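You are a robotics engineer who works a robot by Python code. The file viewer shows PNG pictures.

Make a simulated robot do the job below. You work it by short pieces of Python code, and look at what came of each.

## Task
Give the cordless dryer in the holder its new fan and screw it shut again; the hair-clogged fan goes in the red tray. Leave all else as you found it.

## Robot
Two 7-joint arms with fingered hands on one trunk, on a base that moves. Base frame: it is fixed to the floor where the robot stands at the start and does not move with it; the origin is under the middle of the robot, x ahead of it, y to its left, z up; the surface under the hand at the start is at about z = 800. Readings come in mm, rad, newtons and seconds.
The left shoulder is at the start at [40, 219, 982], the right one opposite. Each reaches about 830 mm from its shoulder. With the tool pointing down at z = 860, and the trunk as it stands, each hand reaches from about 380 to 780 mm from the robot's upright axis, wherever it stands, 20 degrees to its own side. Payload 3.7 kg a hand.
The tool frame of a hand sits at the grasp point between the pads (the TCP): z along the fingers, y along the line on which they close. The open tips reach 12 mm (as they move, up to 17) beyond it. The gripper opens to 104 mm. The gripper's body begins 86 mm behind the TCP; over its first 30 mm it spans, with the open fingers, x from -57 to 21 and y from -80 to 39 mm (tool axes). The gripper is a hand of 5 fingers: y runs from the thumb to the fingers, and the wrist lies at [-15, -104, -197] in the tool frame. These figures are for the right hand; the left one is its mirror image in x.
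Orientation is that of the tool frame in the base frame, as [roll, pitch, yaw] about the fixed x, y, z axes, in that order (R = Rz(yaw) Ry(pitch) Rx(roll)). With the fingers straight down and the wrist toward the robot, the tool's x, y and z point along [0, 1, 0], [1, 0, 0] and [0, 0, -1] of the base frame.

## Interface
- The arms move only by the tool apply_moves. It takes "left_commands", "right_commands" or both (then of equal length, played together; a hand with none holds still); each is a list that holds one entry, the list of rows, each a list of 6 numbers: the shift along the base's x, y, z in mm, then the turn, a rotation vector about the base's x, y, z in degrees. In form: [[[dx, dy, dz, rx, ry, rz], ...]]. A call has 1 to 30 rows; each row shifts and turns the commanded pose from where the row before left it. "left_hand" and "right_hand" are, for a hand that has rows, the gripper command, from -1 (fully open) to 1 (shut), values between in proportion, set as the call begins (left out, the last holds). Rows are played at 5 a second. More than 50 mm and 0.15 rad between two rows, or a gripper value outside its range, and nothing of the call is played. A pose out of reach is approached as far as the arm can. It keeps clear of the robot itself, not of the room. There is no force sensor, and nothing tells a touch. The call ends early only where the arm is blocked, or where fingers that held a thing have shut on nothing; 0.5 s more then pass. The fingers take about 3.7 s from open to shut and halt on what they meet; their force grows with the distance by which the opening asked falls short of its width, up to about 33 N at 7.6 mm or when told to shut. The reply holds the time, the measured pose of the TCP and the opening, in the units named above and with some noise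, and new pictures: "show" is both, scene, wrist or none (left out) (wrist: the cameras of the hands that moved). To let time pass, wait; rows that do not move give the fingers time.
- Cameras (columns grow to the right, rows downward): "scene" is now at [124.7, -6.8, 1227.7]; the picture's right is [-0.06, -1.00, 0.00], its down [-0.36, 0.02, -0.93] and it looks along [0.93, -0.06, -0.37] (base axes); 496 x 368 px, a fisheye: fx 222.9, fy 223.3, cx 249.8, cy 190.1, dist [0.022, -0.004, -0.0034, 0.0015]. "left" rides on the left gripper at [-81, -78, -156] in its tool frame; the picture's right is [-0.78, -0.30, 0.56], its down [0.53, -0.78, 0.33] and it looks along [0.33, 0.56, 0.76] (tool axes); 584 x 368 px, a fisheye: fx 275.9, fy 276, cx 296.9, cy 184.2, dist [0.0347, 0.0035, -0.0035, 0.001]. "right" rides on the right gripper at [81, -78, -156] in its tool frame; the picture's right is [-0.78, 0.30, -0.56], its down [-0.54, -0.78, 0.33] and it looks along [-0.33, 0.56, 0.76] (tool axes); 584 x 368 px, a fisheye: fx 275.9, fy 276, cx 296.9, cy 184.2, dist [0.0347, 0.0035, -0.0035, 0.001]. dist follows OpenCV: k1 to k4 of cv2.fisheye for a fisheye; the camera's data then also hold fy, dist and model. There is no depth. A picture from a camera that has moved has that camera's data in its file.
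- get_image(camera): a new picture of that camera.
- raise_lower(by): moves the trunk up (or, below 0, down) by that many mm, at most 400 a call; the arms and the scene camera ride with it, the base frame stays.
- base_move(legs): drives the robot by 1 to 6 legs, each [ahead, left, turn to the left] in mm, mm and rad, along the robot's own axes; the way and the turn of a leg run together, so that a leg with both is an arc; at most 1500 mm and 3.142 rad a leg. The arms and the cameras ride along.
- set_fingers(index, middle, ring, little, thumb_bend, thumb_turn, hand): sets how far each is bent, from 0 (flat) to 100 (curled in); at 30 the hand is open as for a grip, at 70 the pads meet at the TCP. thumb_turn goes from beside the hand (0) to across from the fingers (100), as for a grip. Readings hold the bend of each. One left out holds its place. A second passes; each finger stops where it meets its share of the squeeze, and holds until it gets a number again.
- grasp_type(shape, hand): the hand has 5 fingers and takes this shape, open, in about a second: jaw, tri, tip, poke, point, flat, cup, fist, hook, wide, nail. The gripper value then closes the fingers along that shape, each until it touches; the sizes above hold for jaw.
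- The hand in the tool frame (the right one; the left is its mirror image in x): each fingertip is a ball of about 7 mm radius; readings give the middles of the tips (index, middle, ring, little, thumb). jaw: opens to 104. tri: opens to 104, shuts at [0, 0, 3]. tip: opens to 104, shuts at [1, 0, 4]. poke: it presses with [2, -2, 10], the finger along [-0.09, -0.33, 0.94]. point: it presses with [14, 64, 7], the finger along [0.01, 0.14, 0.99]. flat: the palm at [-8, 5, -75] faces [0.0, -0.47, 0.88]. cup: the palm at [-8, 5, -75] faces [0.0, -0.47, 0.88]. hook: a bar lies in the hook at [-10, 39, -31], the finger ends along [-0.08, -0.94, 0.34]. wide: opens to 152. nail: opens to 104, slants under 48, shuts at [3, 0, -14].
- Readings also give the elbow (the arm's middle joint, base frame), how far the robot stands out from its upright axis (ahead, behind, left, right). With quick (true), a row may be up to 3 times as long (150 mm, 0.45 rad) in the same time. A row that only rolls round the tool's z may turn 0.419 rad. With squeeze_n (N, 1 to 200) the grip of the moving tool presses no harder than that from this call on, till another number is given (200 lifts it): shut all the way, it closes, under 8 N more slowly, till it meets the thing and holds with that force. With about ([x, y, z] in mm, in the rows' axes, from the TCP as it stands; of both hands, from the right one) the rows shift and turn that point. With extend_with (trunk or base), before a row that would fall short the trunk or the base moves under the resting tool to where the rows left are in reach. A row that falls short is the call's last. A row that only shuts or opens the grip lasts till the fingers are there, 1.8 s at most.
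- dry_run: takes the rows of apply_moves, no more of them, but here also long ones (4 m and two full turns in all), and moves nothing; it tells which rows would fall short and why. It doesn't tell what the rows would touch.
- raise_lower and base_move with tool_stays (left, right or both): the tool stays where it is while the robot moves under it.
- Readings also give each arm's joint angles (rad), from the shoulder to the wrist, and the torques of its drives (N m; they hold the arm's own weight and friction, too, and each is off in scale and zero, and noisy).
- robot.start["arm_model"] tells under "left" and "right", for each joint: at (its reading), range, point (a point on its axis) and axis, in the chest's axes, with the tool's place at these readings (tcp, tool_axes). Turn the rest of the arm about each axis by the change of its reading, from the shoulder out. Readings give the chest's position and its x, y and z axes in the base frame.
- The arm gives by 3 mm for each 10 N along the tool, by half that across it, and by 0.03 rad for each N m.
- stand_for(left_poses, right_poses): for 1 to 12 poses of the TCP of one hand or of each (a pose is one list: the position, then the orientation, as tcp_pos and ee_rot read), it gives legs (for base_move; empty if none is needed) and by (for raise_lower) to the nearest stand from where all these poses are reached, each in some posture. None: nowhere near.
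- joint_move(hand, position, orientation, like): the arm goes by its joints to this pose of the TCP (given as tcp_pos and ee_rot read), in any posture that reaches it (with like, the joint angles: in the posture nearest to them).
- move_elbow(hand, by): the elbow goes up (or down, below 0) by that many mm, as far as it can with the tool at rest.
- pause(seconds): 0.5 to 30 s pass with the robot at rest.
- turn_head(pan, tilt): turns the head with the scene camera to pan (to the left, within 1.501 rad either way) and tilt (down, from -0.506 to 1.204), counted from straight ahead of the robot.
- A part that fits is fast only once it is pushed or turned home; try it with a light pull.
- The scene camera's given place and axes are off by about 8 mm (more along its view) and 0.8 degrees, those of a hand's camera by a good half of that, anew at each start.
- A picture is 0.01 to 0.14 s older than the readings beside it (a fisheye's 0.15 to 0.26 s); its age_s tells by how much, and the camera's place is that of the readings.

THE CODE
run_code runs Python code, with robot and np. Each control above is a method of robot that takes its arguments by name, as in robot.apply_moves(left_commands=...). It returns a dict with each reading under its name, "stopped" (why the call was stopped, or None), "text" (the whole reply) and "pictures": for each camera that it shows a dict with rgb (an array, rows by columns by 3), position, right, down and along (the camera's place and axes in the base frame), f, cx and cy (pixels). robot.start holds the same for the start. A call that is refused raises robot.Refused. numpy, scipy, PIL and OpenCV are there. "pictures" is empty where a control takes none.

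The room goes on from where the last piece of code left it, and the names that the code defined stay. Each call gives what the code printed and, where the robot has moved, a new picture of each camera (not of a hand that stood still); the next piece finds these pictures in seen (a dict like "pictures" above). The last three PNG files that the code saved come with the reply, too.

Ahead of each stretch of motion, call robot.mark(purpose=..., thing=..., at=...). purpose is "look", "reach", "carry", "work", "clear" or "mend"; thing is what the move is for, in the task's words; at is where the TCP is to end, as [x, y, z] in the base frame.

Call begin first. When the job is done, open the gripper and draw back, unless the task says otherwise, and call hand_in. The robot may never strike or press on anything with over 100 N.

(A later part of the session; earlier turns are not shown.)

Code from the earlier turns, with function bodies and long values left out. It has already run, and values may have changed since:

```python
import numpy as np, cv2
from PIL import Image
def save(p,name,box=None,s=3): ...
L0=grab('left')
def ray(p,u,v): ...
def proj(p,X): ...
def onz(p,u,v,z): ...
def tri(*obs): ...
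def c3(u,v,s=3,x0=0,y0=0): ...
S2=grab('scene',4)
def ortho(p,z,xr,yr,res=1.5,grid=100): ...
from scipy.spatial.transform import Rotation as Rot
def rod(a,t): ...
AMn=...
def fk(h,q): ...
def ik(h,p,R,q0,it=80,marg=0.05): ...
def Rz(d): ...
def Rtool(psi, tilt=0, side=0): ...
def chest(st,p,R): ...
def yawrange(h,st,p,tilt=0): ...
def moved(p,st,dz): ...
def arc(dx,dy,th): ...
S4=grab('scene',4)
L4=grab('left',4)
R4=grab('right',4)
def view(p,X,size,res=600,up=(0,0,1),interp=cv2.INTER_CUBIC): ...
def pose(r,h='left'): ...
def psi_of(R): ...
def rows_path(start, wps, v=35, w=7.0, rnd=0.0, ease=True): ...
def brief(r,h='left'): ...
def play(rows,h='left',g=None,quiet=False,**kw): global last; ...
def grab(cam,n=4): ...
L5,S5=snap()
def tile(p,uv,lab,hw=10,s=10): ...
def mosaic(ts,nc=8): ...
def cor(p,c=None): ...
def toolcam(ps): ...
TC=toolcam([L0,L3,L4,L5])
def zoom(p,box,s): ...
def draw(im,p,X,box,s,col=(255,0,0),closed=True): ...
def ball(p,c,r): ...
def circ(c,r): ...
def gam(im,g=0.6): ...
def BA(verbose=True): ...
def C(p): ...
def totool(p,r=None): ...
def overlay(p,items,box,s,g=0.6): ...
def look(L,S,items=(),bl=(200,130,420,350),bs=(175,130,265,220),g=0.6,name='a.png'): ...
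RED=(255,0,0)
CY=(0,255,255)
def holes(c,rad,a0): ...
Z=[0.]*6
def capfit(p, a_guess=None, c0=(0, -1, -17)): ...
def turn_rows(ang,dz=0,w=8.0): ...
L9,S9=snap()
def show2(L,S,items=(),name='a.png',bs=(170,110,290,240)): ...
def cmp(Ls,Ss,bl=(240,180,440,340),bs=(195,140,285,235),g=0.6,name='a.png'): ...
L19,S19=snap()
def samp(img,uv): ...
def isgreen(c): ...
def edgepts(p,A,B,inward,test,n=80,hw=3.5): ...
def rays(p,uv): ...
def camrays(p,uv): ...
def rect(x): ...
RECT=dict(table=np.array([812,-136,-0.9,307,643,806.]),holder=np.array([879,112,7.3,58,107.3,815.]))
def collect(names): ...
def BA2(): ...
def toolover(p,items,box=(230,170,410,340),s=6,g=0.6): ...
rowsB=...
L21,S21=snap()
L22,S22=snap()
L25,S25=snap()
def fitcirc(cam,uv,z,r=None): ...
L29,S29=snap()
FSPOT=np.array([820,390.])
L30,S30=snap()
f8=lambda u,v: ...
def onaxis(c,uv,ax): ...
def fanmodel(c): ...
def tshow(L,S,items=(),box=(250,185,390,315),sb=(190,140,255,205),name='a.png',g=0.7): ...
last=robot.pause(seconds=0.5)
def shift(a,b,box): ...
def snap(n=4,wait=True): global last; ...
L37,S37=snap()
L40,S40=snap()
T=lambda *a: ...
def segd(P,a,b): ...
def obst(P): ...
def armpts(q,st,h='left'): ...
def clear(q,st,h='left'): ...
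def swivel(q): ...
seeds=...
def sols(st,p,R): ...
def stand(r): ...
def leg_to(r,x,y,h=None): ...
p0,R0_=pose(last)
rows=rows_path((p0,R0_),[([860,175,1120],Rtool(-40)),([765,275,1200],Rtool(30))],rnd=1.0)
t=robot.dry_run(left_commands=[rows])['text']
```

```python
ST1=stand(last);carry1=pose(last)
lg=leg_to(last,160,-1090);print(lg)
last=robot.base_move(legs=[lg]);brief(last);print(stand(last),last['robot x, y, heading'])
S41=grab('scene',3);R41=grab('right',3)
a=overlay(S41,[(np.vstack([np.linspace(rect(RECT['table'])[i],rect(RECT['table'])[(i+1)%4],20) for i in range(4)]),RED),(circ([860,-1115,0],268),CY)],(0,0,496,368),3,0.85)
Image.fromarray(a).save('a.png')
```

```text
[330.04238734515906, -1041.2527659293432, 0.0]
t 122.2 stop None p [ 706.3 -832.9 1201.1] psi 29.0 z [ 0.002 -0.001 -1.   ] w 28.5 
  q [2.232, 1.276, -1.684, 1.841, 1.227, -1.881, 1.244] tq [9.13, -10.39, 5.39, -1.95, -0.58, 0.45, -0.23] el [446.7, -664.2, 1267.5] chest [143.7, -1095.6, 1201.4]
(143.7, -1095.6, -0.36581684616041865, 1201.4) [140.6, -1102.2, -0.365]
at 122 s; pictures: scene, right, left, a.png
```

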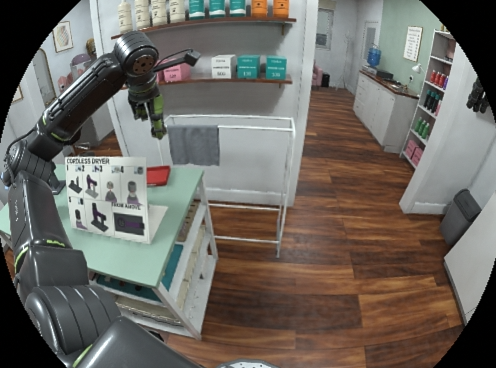

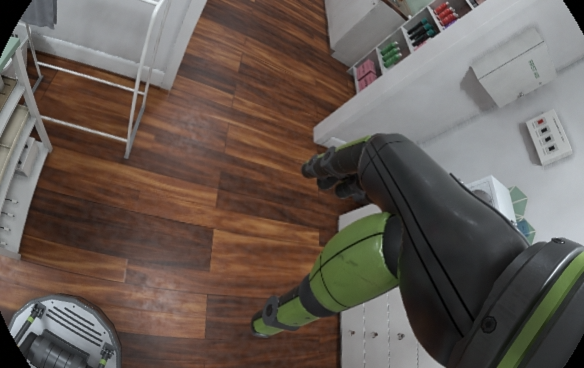

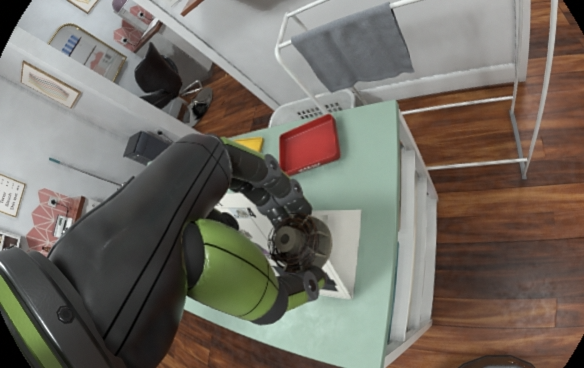

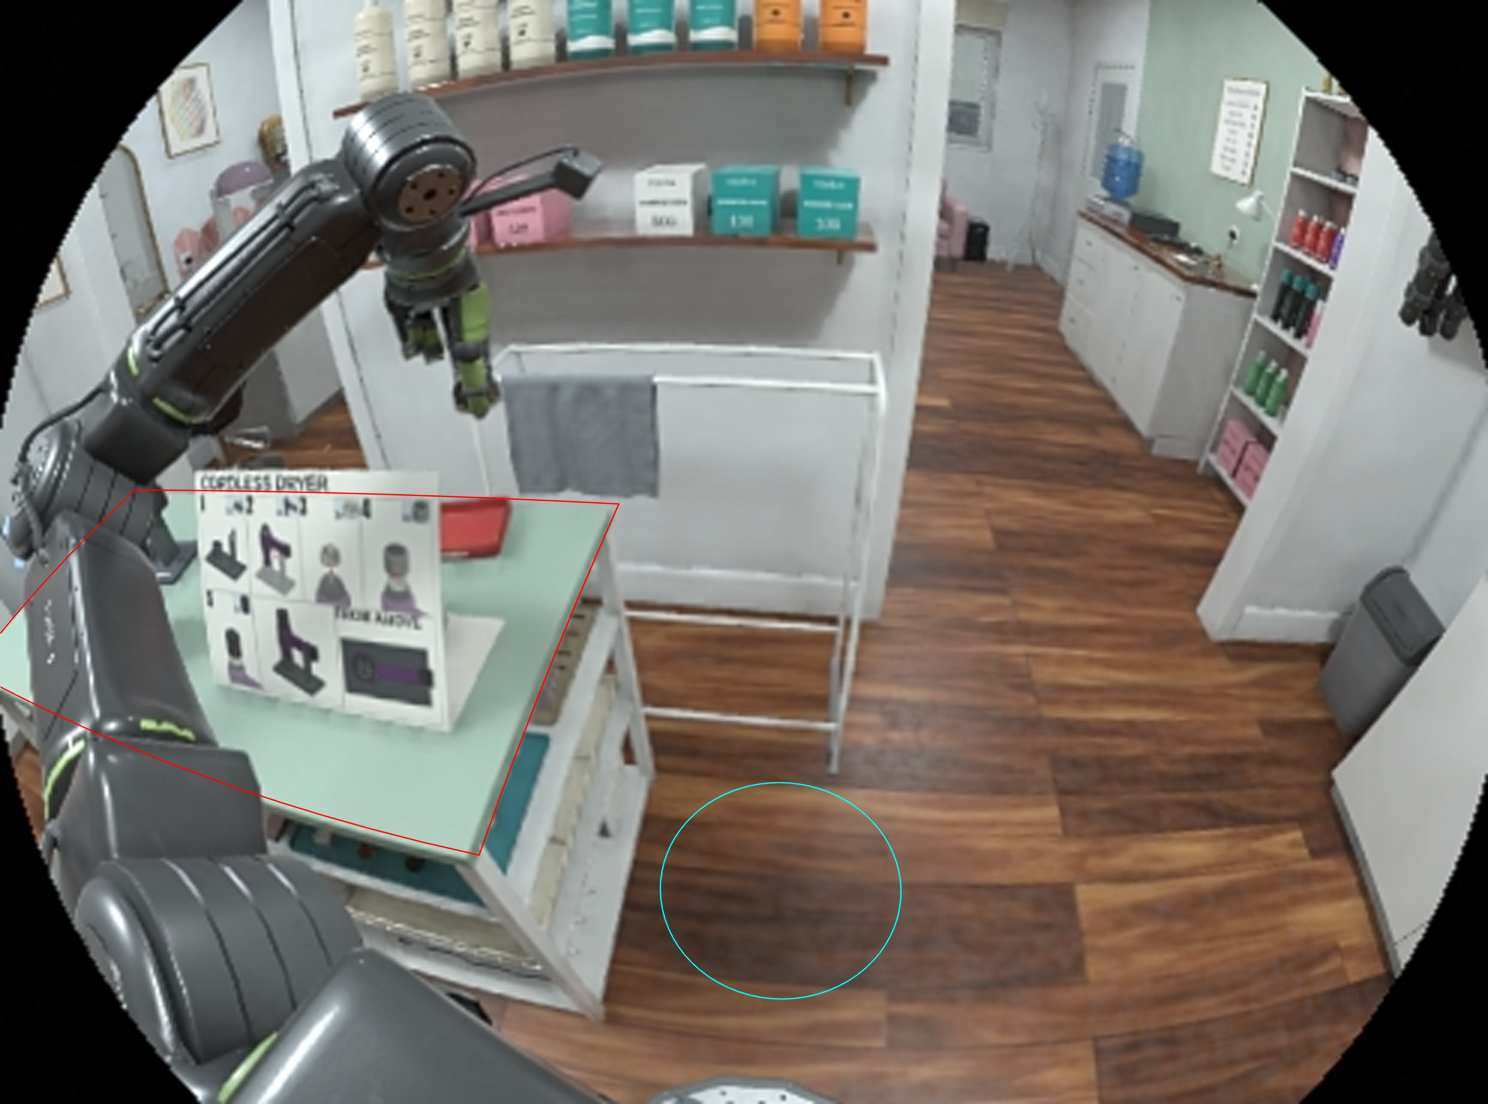

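```python
foot=onz(C(S41),*c3(833,772),0);sh=T((S41,876,247),(S4,1366,350),(R4,1272,225));print(foot,sh)
if foot[0]>1165 and sh[0][0]>1540:
    lg=leg_to(last,845,-1115,0.26);print(lg)
    last=robot.base_move(legs=[lg]);brief(last);print(stand(last))
    last=robot.turn_head(pan=0.95,tilt=0.75)
    L42,S42=snap(wait=False)
    save(S42,'a.png',None,3)
```

```text
[ 1167.3   -1223.978     0.   ] (array([ 1522.8, -1213.5,  1146.9]), [7.3, 2.2, 9.1])
at 122 s; pictures: none, as the robot has not moved
```

```python
print('wall',onz(C(S41),*c3(880,618),0),onz(C(S41),*c3(700,606),0))
lg=leg_to(last,815,-1112,0.15);print(lg)
last=robot.base_move(legs=[lg]);brief(last);print(stand(last))
last=robot.turn_head(pan=1.05,tilt=0.75)
L42,S42=snap(wait=False)
save(S42,'a.png',None,3)
st=stand(last);q0=np.array(last['left_joint angles'])
for nm,p in(('above',(1025,-560,1000)),('red',(1025,-560,820)),('fan',(1029,-289,817))):
    print(nm,[(psi,[(a,b) for a,b,q in sols(st,p,Rtool(psi))][::2]) for psi in(70,90,110,130)])
```

```text
wall [ 1730.434 -1363.775     0.   ] [1729.693 -808.822    0.   ]
[676.6380576658844, 56.61941944956339, 0.5158168461604187]
t 127.1 stop None p [1172.1 -609.4 1200.5] psi 58.4 z [ 0.001  0.004 -1.   ] w 28.5 
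  q [2.231, 1.276, -1.684, 1.841, 1.227, -1.881, 1.244] tq [10.19, -9.28, 5.21, -1.73, -0.6, 0.3, -0.21] el [860.8, -582.2, 1267.4] chest [811.5, -1115.9, 1201.1]
(811.5, -1115.9, 0.14591332444499633, 1201.1)
above [(70, [(125, 15), (69, -6), (44, -14), (9, -26)]), (90, [(111, 10), (71, -4), (52, -9), (26, -16)]), (110, [(92, 5), (73, 1), (73, 1), (73, 1)]), (130, [(107, 11)])]
red [(70, [(41, 33), (21, 25), (15, 23), (10, 21)]), (90, [(45, 25), (45, 25), (44, 25), (44, 25)]), (110, [(68, 29), (67, 29), (60, 26), (51, 24)]), (130, [(57, 26), (57, 27), (57, 31), (53, 22)])]
fan [(70, [(58, 50), (58, 50), (55, 49), (44, 42)]), (90, [(67, 51), (67, 51), (62, 48), (46, 39)]), (110, [(79, 55), (79, 55), (70, 49), (55, 39)]), (130, [(77, 60), (77, 60), (75, 51), (72, 41)])]
at 129 s; pictures: scene, right, left, a.png
```

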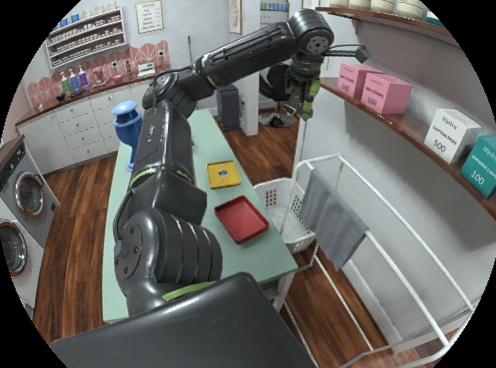

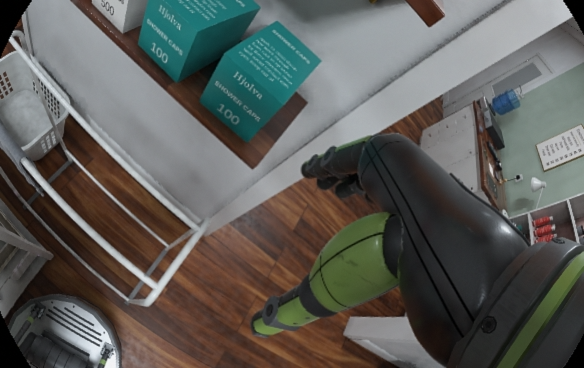

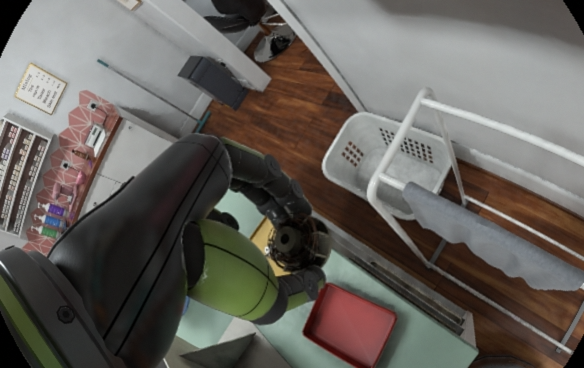

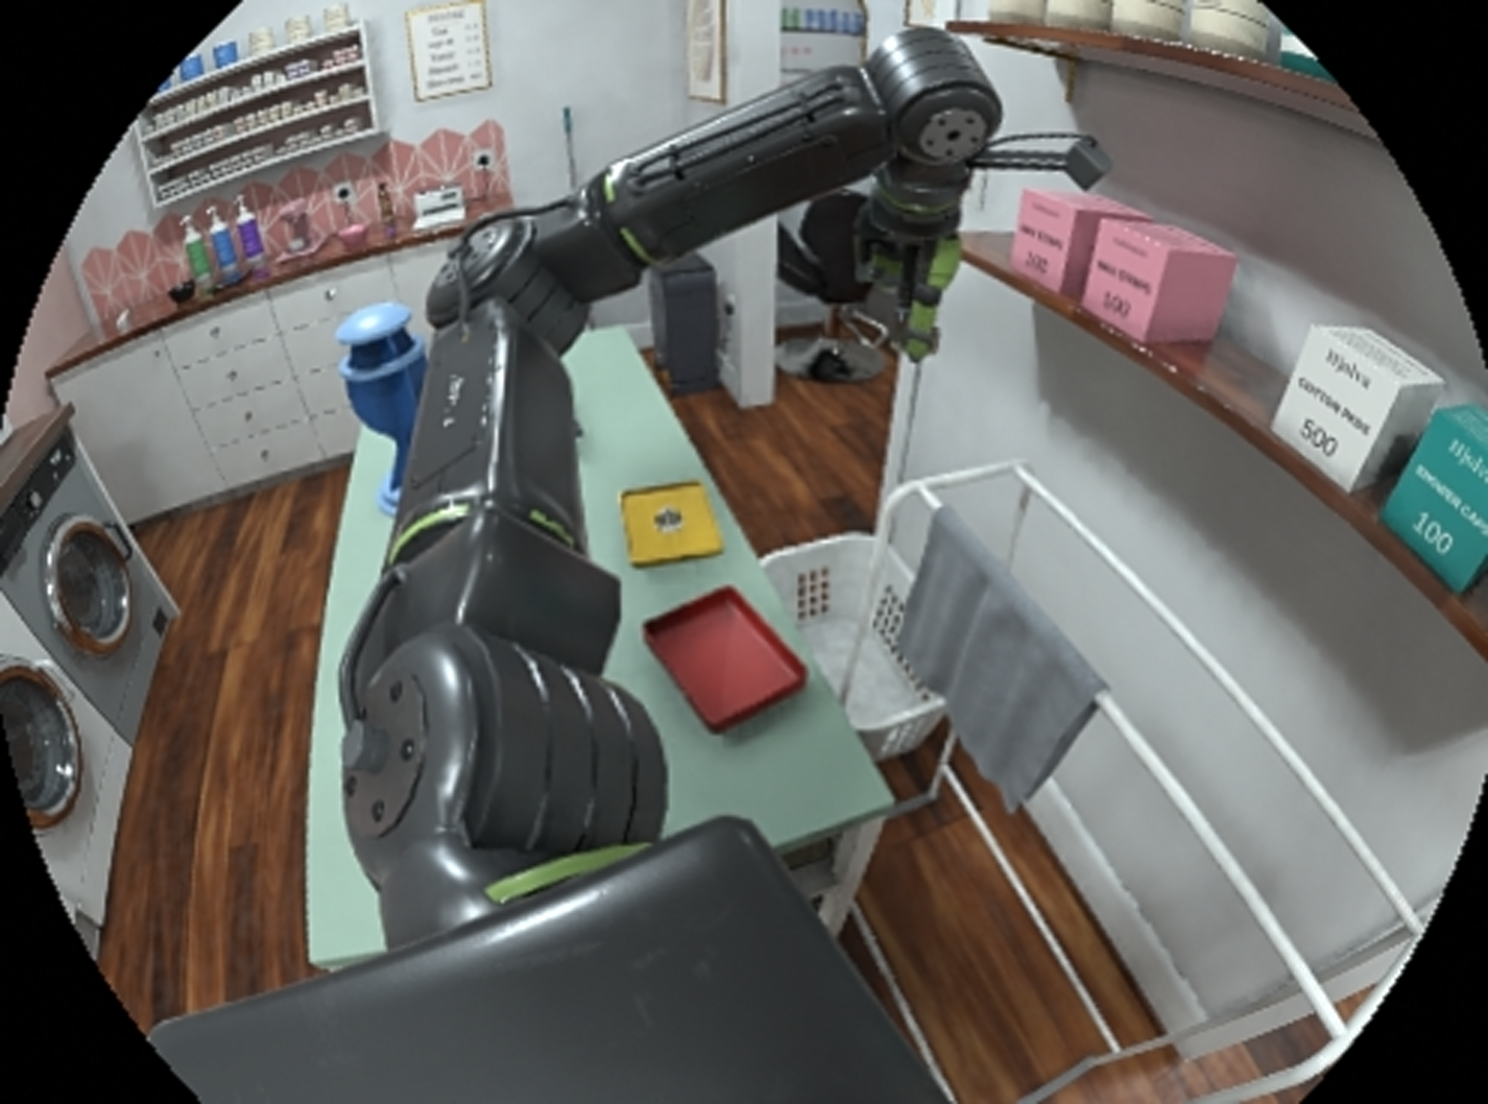

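```python
def sim(r,rows,q=None,start=None,show=True):
    st=stand(r);q=np.array(r['left_joint angles']) if q is None else q;p,R=pose(r) if start is None else start;p=np.array(p,float);out=[]
    for row in rows:
        p=p+row[:3];R=Rot.from_rotvec(np.radians(row[3:])).as_matrix()@R
        q,e=ik('left',*chest(st,p,R),q,marg=0.0);c=clear(q,st);out.append((round(p[2]),round(swivel(q)),min(c,key=c.get)[0]+str(min(c.values())),'' if e<3e-3 else 'X'))
    if show:print(out,q.round(2))
    return q,(p,R)
q,_=sim(L21['r'],rowsB,show=False);print(q.round(2),L22['r']['left_joint angles'])
q,_=sim(L29['r'],rows_path(pose(L29['r']),[([855,270,1078],Rtool(-48)),([*FSPOT,890],Rtool(-35)),([*FSPOT,830],Rtool(-35))],rnd=1.0),show=False);print(q.round(2),L30['r']['left_joint angles'])
for psi in(95,110):
    rows=rows_path(pose(last),[([1025,-545,920],Rtool(psi)),([1025,-545,820],Rtool(psi))],rnd=1.0)
    q,e=sim(last,rows)
    rows2=rows_path(e,[([1025,-545,880],Rtool(psi)),([1029,-289,880],Rtool(psi)),([1029,-289,817],Rtool(psi))],rnd=1.0)
    sim(last,rows2,q,e)
d=robot.dry_run(left_commands=[rows]);print(d)
Image.fromarray(np.vstack([ortho(C(p),828,(900,1130),(-700,-170),0.5,50) for p in (S42,L42)])).save('a.png')
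```

```text
[ 1.81  1.55 -2.4   1.98  0.54 -0.93  1.65] [1.712, 1.56, -2.286, 1.984, 0.555, -0.941, 1.627]
[ 1.28  1.4  -1.86  1.16  2.4  -0.55 -1.01] [1.232, 1.396, -1.796, 1.157, 2.398, -0.555, -1.019]
[(1189, -11, 'c117', ''), (1165, -11, 'c111', ''), (1135, -10, 'c102', ''), (1106, -9, 'c88', ''), (1076, -7, 'c76', ''), (1047, -6, 'c68', ''), (1017, -3, 'c64', ''), (987, -1, 'c62', ''), (958, 2, 'c63', ''), (927, 6, 'c58', ''), (895, 11, 'c50', ''), (861, 17, 'c47', ''), (834, 22, 'c47', ''), (820, 25, 'c48', '')] [ 1.67  1.55 -2.35  1.99  0.68 -1.34  2.3 ]
[(833, 23, 'c47', ''), (858, 17, 'c46', ''), (876, 14, 'c46', ''), (880, 13, 'c45', ''), (880, 13, 'c45', ''), (880, 14, 'c47', ''), (880, 15, 'c50', ''), (880, 18, 'c56', ''), (880, 21, 'c60', ''), (875, 27, 'c63', ''), (856, 36, 'c65', ''), (830, 43, 'c63', ''), (817, 47, 'c62', '')] [ 1.48  1.31 -2.35  0.86  1.37 -0.66  1.47]
[(1189, -11, 'c118', ''), (1165, -10, 'c112', ''), (1135, -9, 'c105', ''), (1106, -8, 'c93', ''), (1076, -6, 'c82', ''), (1047, -4, 'c74', ''), (1017, -2, 'c68', ''), (987, 1, 'c65', ''), (958, 4, 'c63', ''), (927, 8, 'c62', ''), (895, 13, 'c60', ''), (861, 18, 'c59', ''), (834, 23, 'c59', ''), (820, 26, 'c59', '')] [ 1.62  1.46 -2.29  1.92  0.85 -1.44  2.49]
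[(833, 23, 'c59', ''), (858, 19, 'c59', ''), (876, 16, 'c60', ''), (880, 15, 'c60', ''), (880, 16, 'c60', ''), (880, 17, 'c60', ''), (880, 18, 'c61', ''), (880, 21, 'c62', ''), (880, 24, 'c65', ''), (875, 30, 'c69', ''), (856, 37, 'c70', ''), (830, 43, 'c68', ''), (817, 47, 'c66', '')] [ 1.38  1.22 -2.25  0.74  1.43 -0.84  1.61]
{'stopped': None, 'text': 'every row is in reach\nleft fingertips at the last pose, as now bent (base frame): [[1025.0, -521.0, 816.0], [1009.0, -528.0, 816.0], [1002.0, -557.0, 886.0], [992.0, -563.0, 890.0], [1033.0, -568.0, 817.0]]', 'every row is in reach': '', 'left fingertips at the last pose, as now bent (base frame)': [[1025.0, -521.0, 816.0], [1009.0, -528.0, 816.0], [1002.0, -557.0, 886.0], [992.0, -563.0, 890.0], [1033.0, -568.0, 817.0]], 'pictures': {}}
at 129 s; pictures: scene, a.png
```

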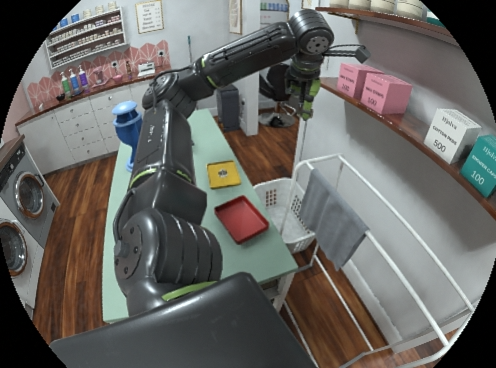

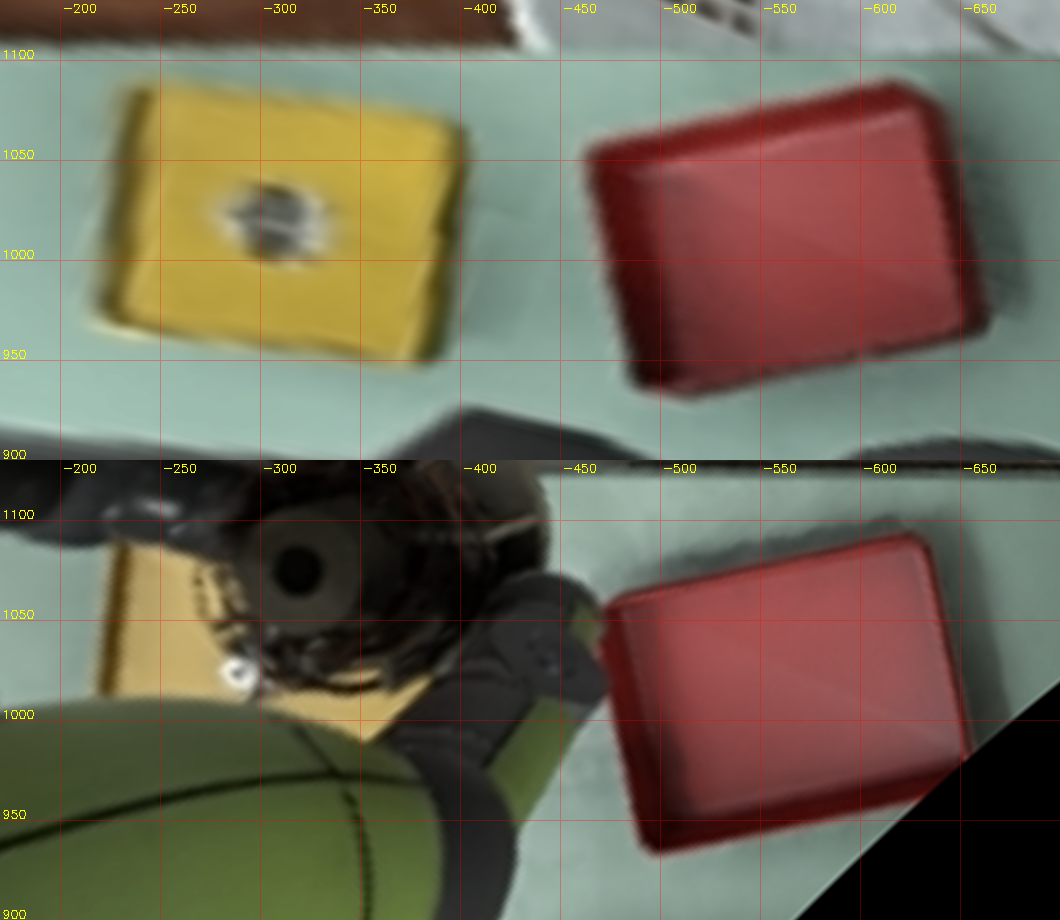

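```python
rows=rows_path(pose(last),[([1016,-552,910],Rtool(105)),([1016,-552,824],Rtool(105))],rnd=1.0)
play(rows,quiet=True);L43,S43=snap();brief(last);print(clear(np.array(last['left_joint angles']),stand(last)))
play([[0,0,-3,0,0,0],[0,0,-2.5,0,0,0],[0,0,-1.5,0,0,0]],quiet=True);L44,S44=snap();brief(last)
cmp([L43,L44],[S43,S44],bs=(195,160,285,255),g=0.55)
```

```text
t 132.3 stop None p [1015.3 -550.8  822.4] psi 105.0 z [-0.002  0.    -1.   ] w 28.5 
  q [1.599, 1.527, -2.255, 2.002, 0.771, -1.447, 2.435] tq [6.09, -2.73, 4.39, 0.51, -0.49, -0.51, -0.21] el [801.9, -576.6, 1189.8] chest [810.8, -1115.7, 1201.1]
{'card': 54, 'wig': 419, 'rack': 83, 'dryer': 486}
t 133.7 stop None p [1014.3 -551.9  815.6] psi 105.0 z [-0.002  0.    -1.   ] w 28.2 
  q [1.581, 1.51, -2.264, 1.988, 0.768, -1.426, 2.454] tq [6.21, -2.51, 4.03, -0.5, -0.43, -0.45, -0.28] el [804.6, -576.7, 1186.8] chest [810.8, -1115.7, 1201.1]
at 134 s; pictures: scene, left, a.png
```

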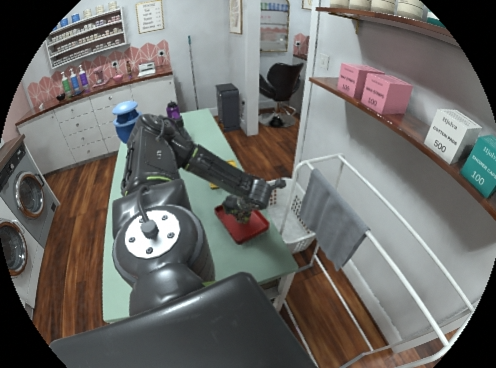

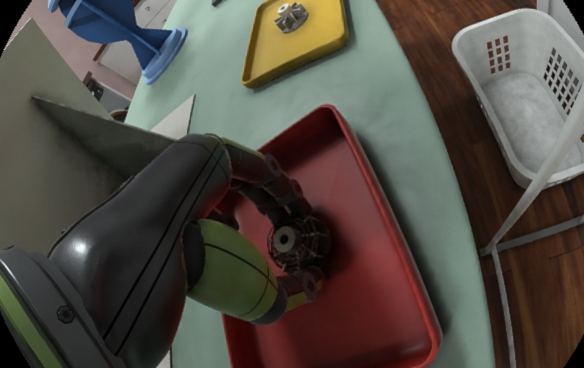

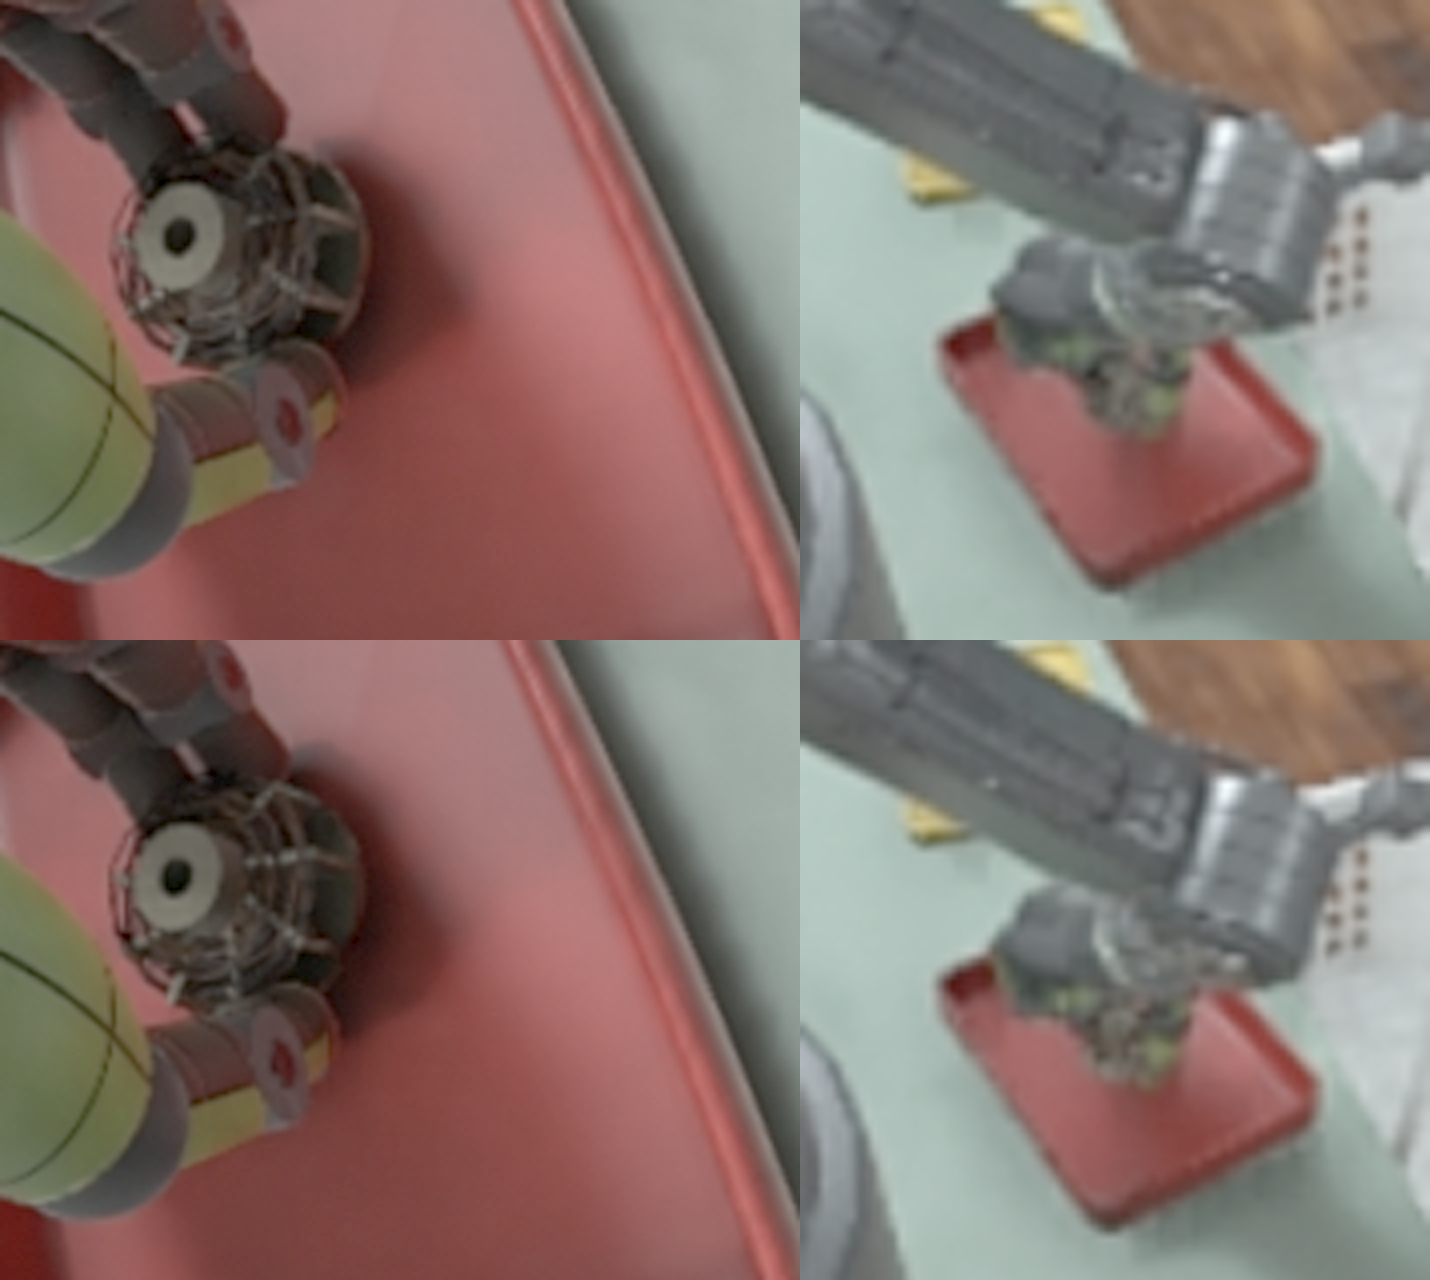

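```python
robot.mark(purpose="clear",thing="hair-clogged fan in the red tray",at=[1015,-552,875])
play([Z],g=-0.15,quiet=True);L45,S45=snap();brief(last)
Image.fromarray(np.hstack([toolover(L45,[],(250,185,390,315),6),zoom(L45,(262,0,327,65),12)])).save('a.png')
Image.fromarray(np.hstack([ortho(C(p),830,(980,1080),(-340,-240),0.25,10) for p in (L43,L45,L42,L40)])).save('b.png')
```

```text
t 135.7 stop None p [1014.2 -551.9  815.7] psi 105.0 z [-0.002  0.    -1.   ] w 60.1 
  q [1.581, 1.51, -2.264, 1.988, 0.768, -1.426, 2.454] tq [6.23, -2.33, 4.2, 0.31, -0.44, -0.39, -0.23] el [804.6, -576.7, 1186.8] chest [810.7, -1115.7, 1201.1]
at 136 s; pictures: scene, left, a.png, b.png
```

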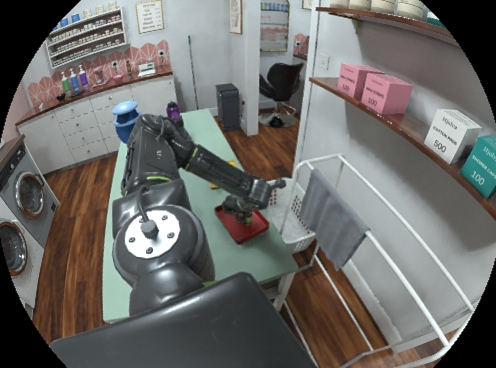

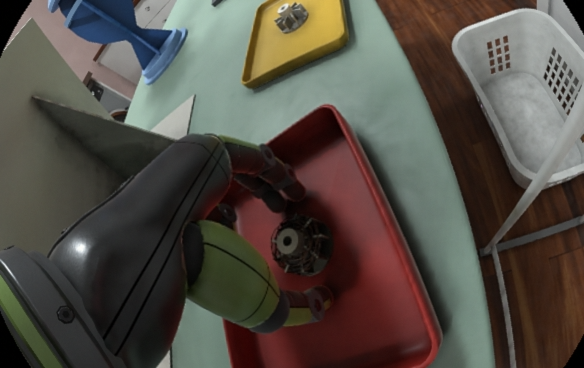

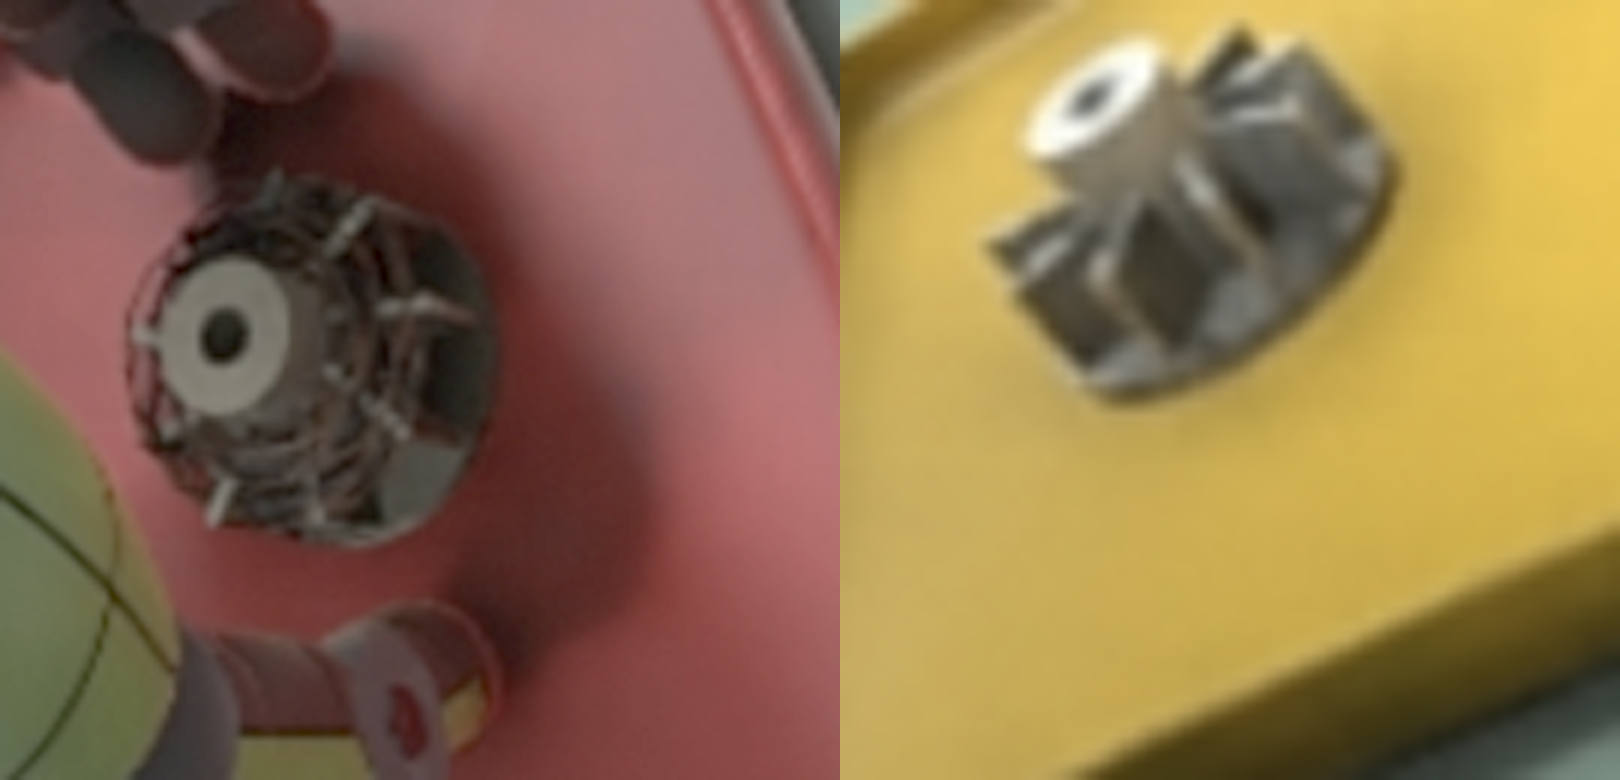

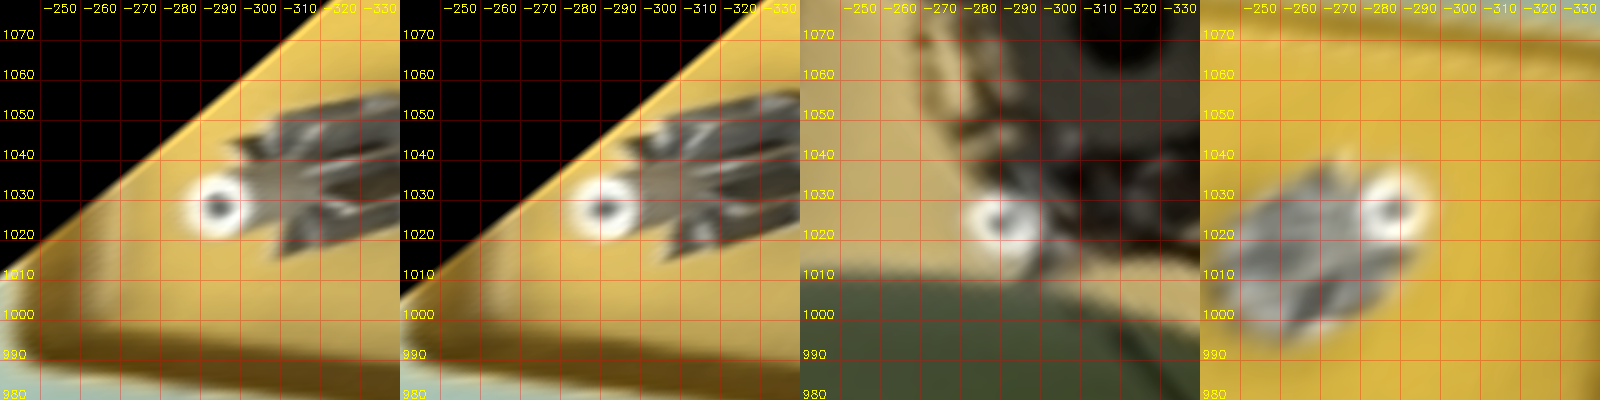

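```python
robot.mark(purpose="reach",thing="new fan",at=[1028,-290,815])
p0,R0_=pose(last)
rows=rows_path((p0,R0_),[([p0[0],p0[1],880],Rtool(105)),([1028,-310,872],Rtool(105)),([1028,-290,852],Rtool(105))],v=32,rnd=0.8)
sim(last,rows)
play(rows,quiet=True);L46,S46=snap();brief(last);print(clear(np.array(last['left_joint angles']),stand(last)))
tshow(L46,S46,fanmodel([0,0,pose(last)[0][2]-829.3]),sb=(195,140,260,205))
```

```text
[(827, 24, 'c54', ''), (851, 20, 'c53', ''), (873, 16, 'c54', ''), (879, 14, 'c53', ''), (878, 15, 'c52', ''), (877, 15, 'c53', ''), (876, 16, 'c55', ''), (875, 18, 'c59', ''), (874, 20, 'c60', ''), (873, 23, 'c61', ''), (870, 27, 'c62', ''), (860, 33, 'c64', ''), (852, 36, 'c65', '')] [ 1.54  1.35 -2.22  0.9   1.27 -0.89  1.56]
t 139.3 stop None p [1031.6 -290.1  851.9] psi 104.9 z [-0.004 -0.001 -1.   ] w 60.1 
  q [1.442, 1.361, -2.056, 0.904, 1.206, -0.934, 1.553] tq [8.96, 0.13, 3.25, -2.51, -0.62, 0.14, -0.25] el [852.3, -579.5, 1183.0] chest [810.4, -1113.9, 1200.6]
{'card': 58, 'wig': 311, 'rack': 150, 'dryer': 235}
at 139 s; pictures: scene, left, a.png
```

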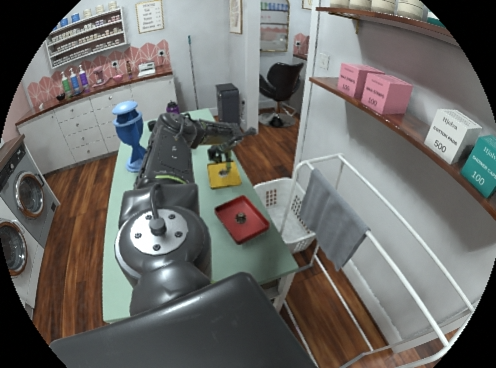

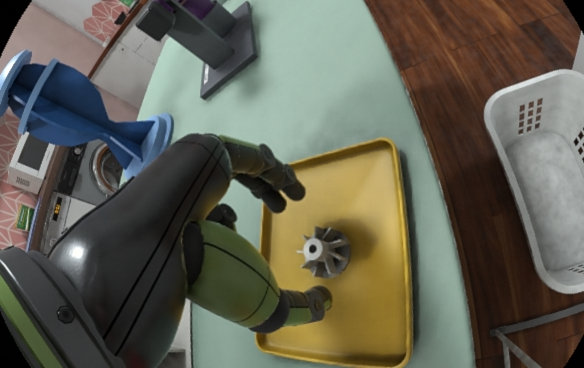

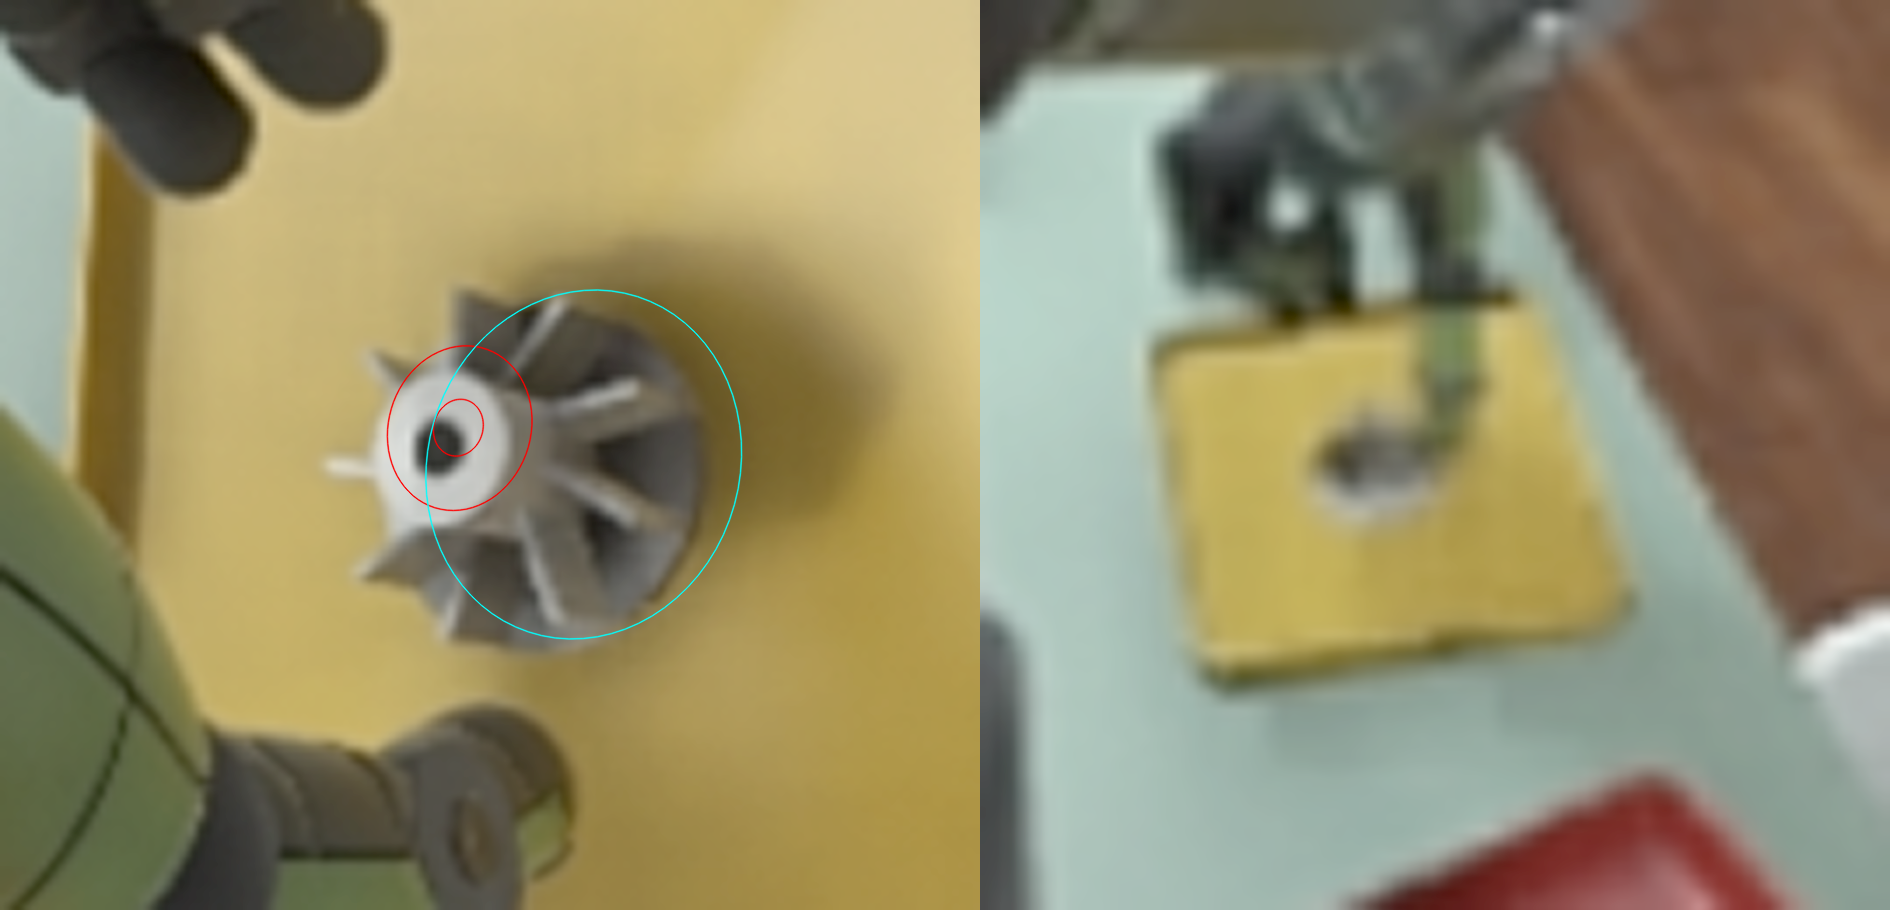

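```python
tc=cor(TC);f7=lambda u,v:c3(u,v,7,250,185)
tp,R=pose(last);zh=tp[2]-829.3
X=onz(tc,*f7(440,448),zh);print('hub',X)
tips=[f7(*u) for u in[(461,291),(563,300),(640,384),(635,520),(556,625),(444,638),(358,576),(325,465),(370,352)]]
for dz in(7,9,11):
    f=fitcirc(tc,tips,zh+dz);P=np.array([onz(tc,*u,zh+dz) for u in tips]);print(dz,f,(np.degrees(np.arctan2(P[:,0]-f[0][0],P[:,1]-f[0][1]))%40).round())
old=[c3(*u,6,250,185) for u in[(278,172),(372,200),(432,300),(405,440),(312,528),(212,525),(133,338)]]
f=fitcirc(tc,old,-4);P=np.array([onz(tc,*u,-4) for u in old]);print('old',f,(np.degrees(np.arctan2(P[:,0]-f[0][0],P[:,1]-f[0][1]))%40).round())
print('old hub in grip',onz(tc,*c3(181,879-640,4,240,180),-15))
```

```text
hub [ 2.724 -1.114 22.6  ]
7 (array([ 2.04, -1.99, 19.66]), 0.3) [26. 27. 28. 26. 25. 25. 26. 25. 25.]
9 (array([ 2.96, -1.24, 19.88]), 0.31) [26. 27. 28. 26. 25. 25. 26. 25. 25.]
11 (array([ 3.88, -0.49, 20.09]), 0.31) [26. 27. 28. 26. 25. 25. 26. 25. 25.]
old (array([ 0.45, -2.5 , 19.89]), 0.21) [18. 19. 19. 16. 14. 17. 19.]
old hub in grip [  0.301  -1.991 -15.   ]
at 139 s; pictures: none, as the robot has not moved
```

```python
d=R@np.array([X[0]-0.5,X[1]+1.0,0])
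play(rows_path((tp,R),[([tp[0]+d[0],tp[1]+d[1],838],Rtool(105)),([tp[0]+d[0],tp[1]+d[1],815],Rtool(105))],v=11,rnd=0.5),quiet=True)
L47,S47=snap();brief(last)
tshow(L47,S47,fanmodel([0.5,-1,pose(last)[0][2]-829.3]),sb=(195,140,260,205))
```

```text
t 141.1 stop None p [1027.2 -289.5  816.3] psi 105.0 z [ 0.006  0.006 -1.   ] w 60.1 
  q [1.358, 1.295, -2.147, 0.831, 1.3, -0.808, 1.604] tq [8.48, 0.87, 1.79, -3.39, -0.39, 0.09, -0.29] el [870.1, -583.8, 1171.0] chest [810.4, -1114.2, 1200.9]
at 141 s; pictures: scene, left, a.png
```

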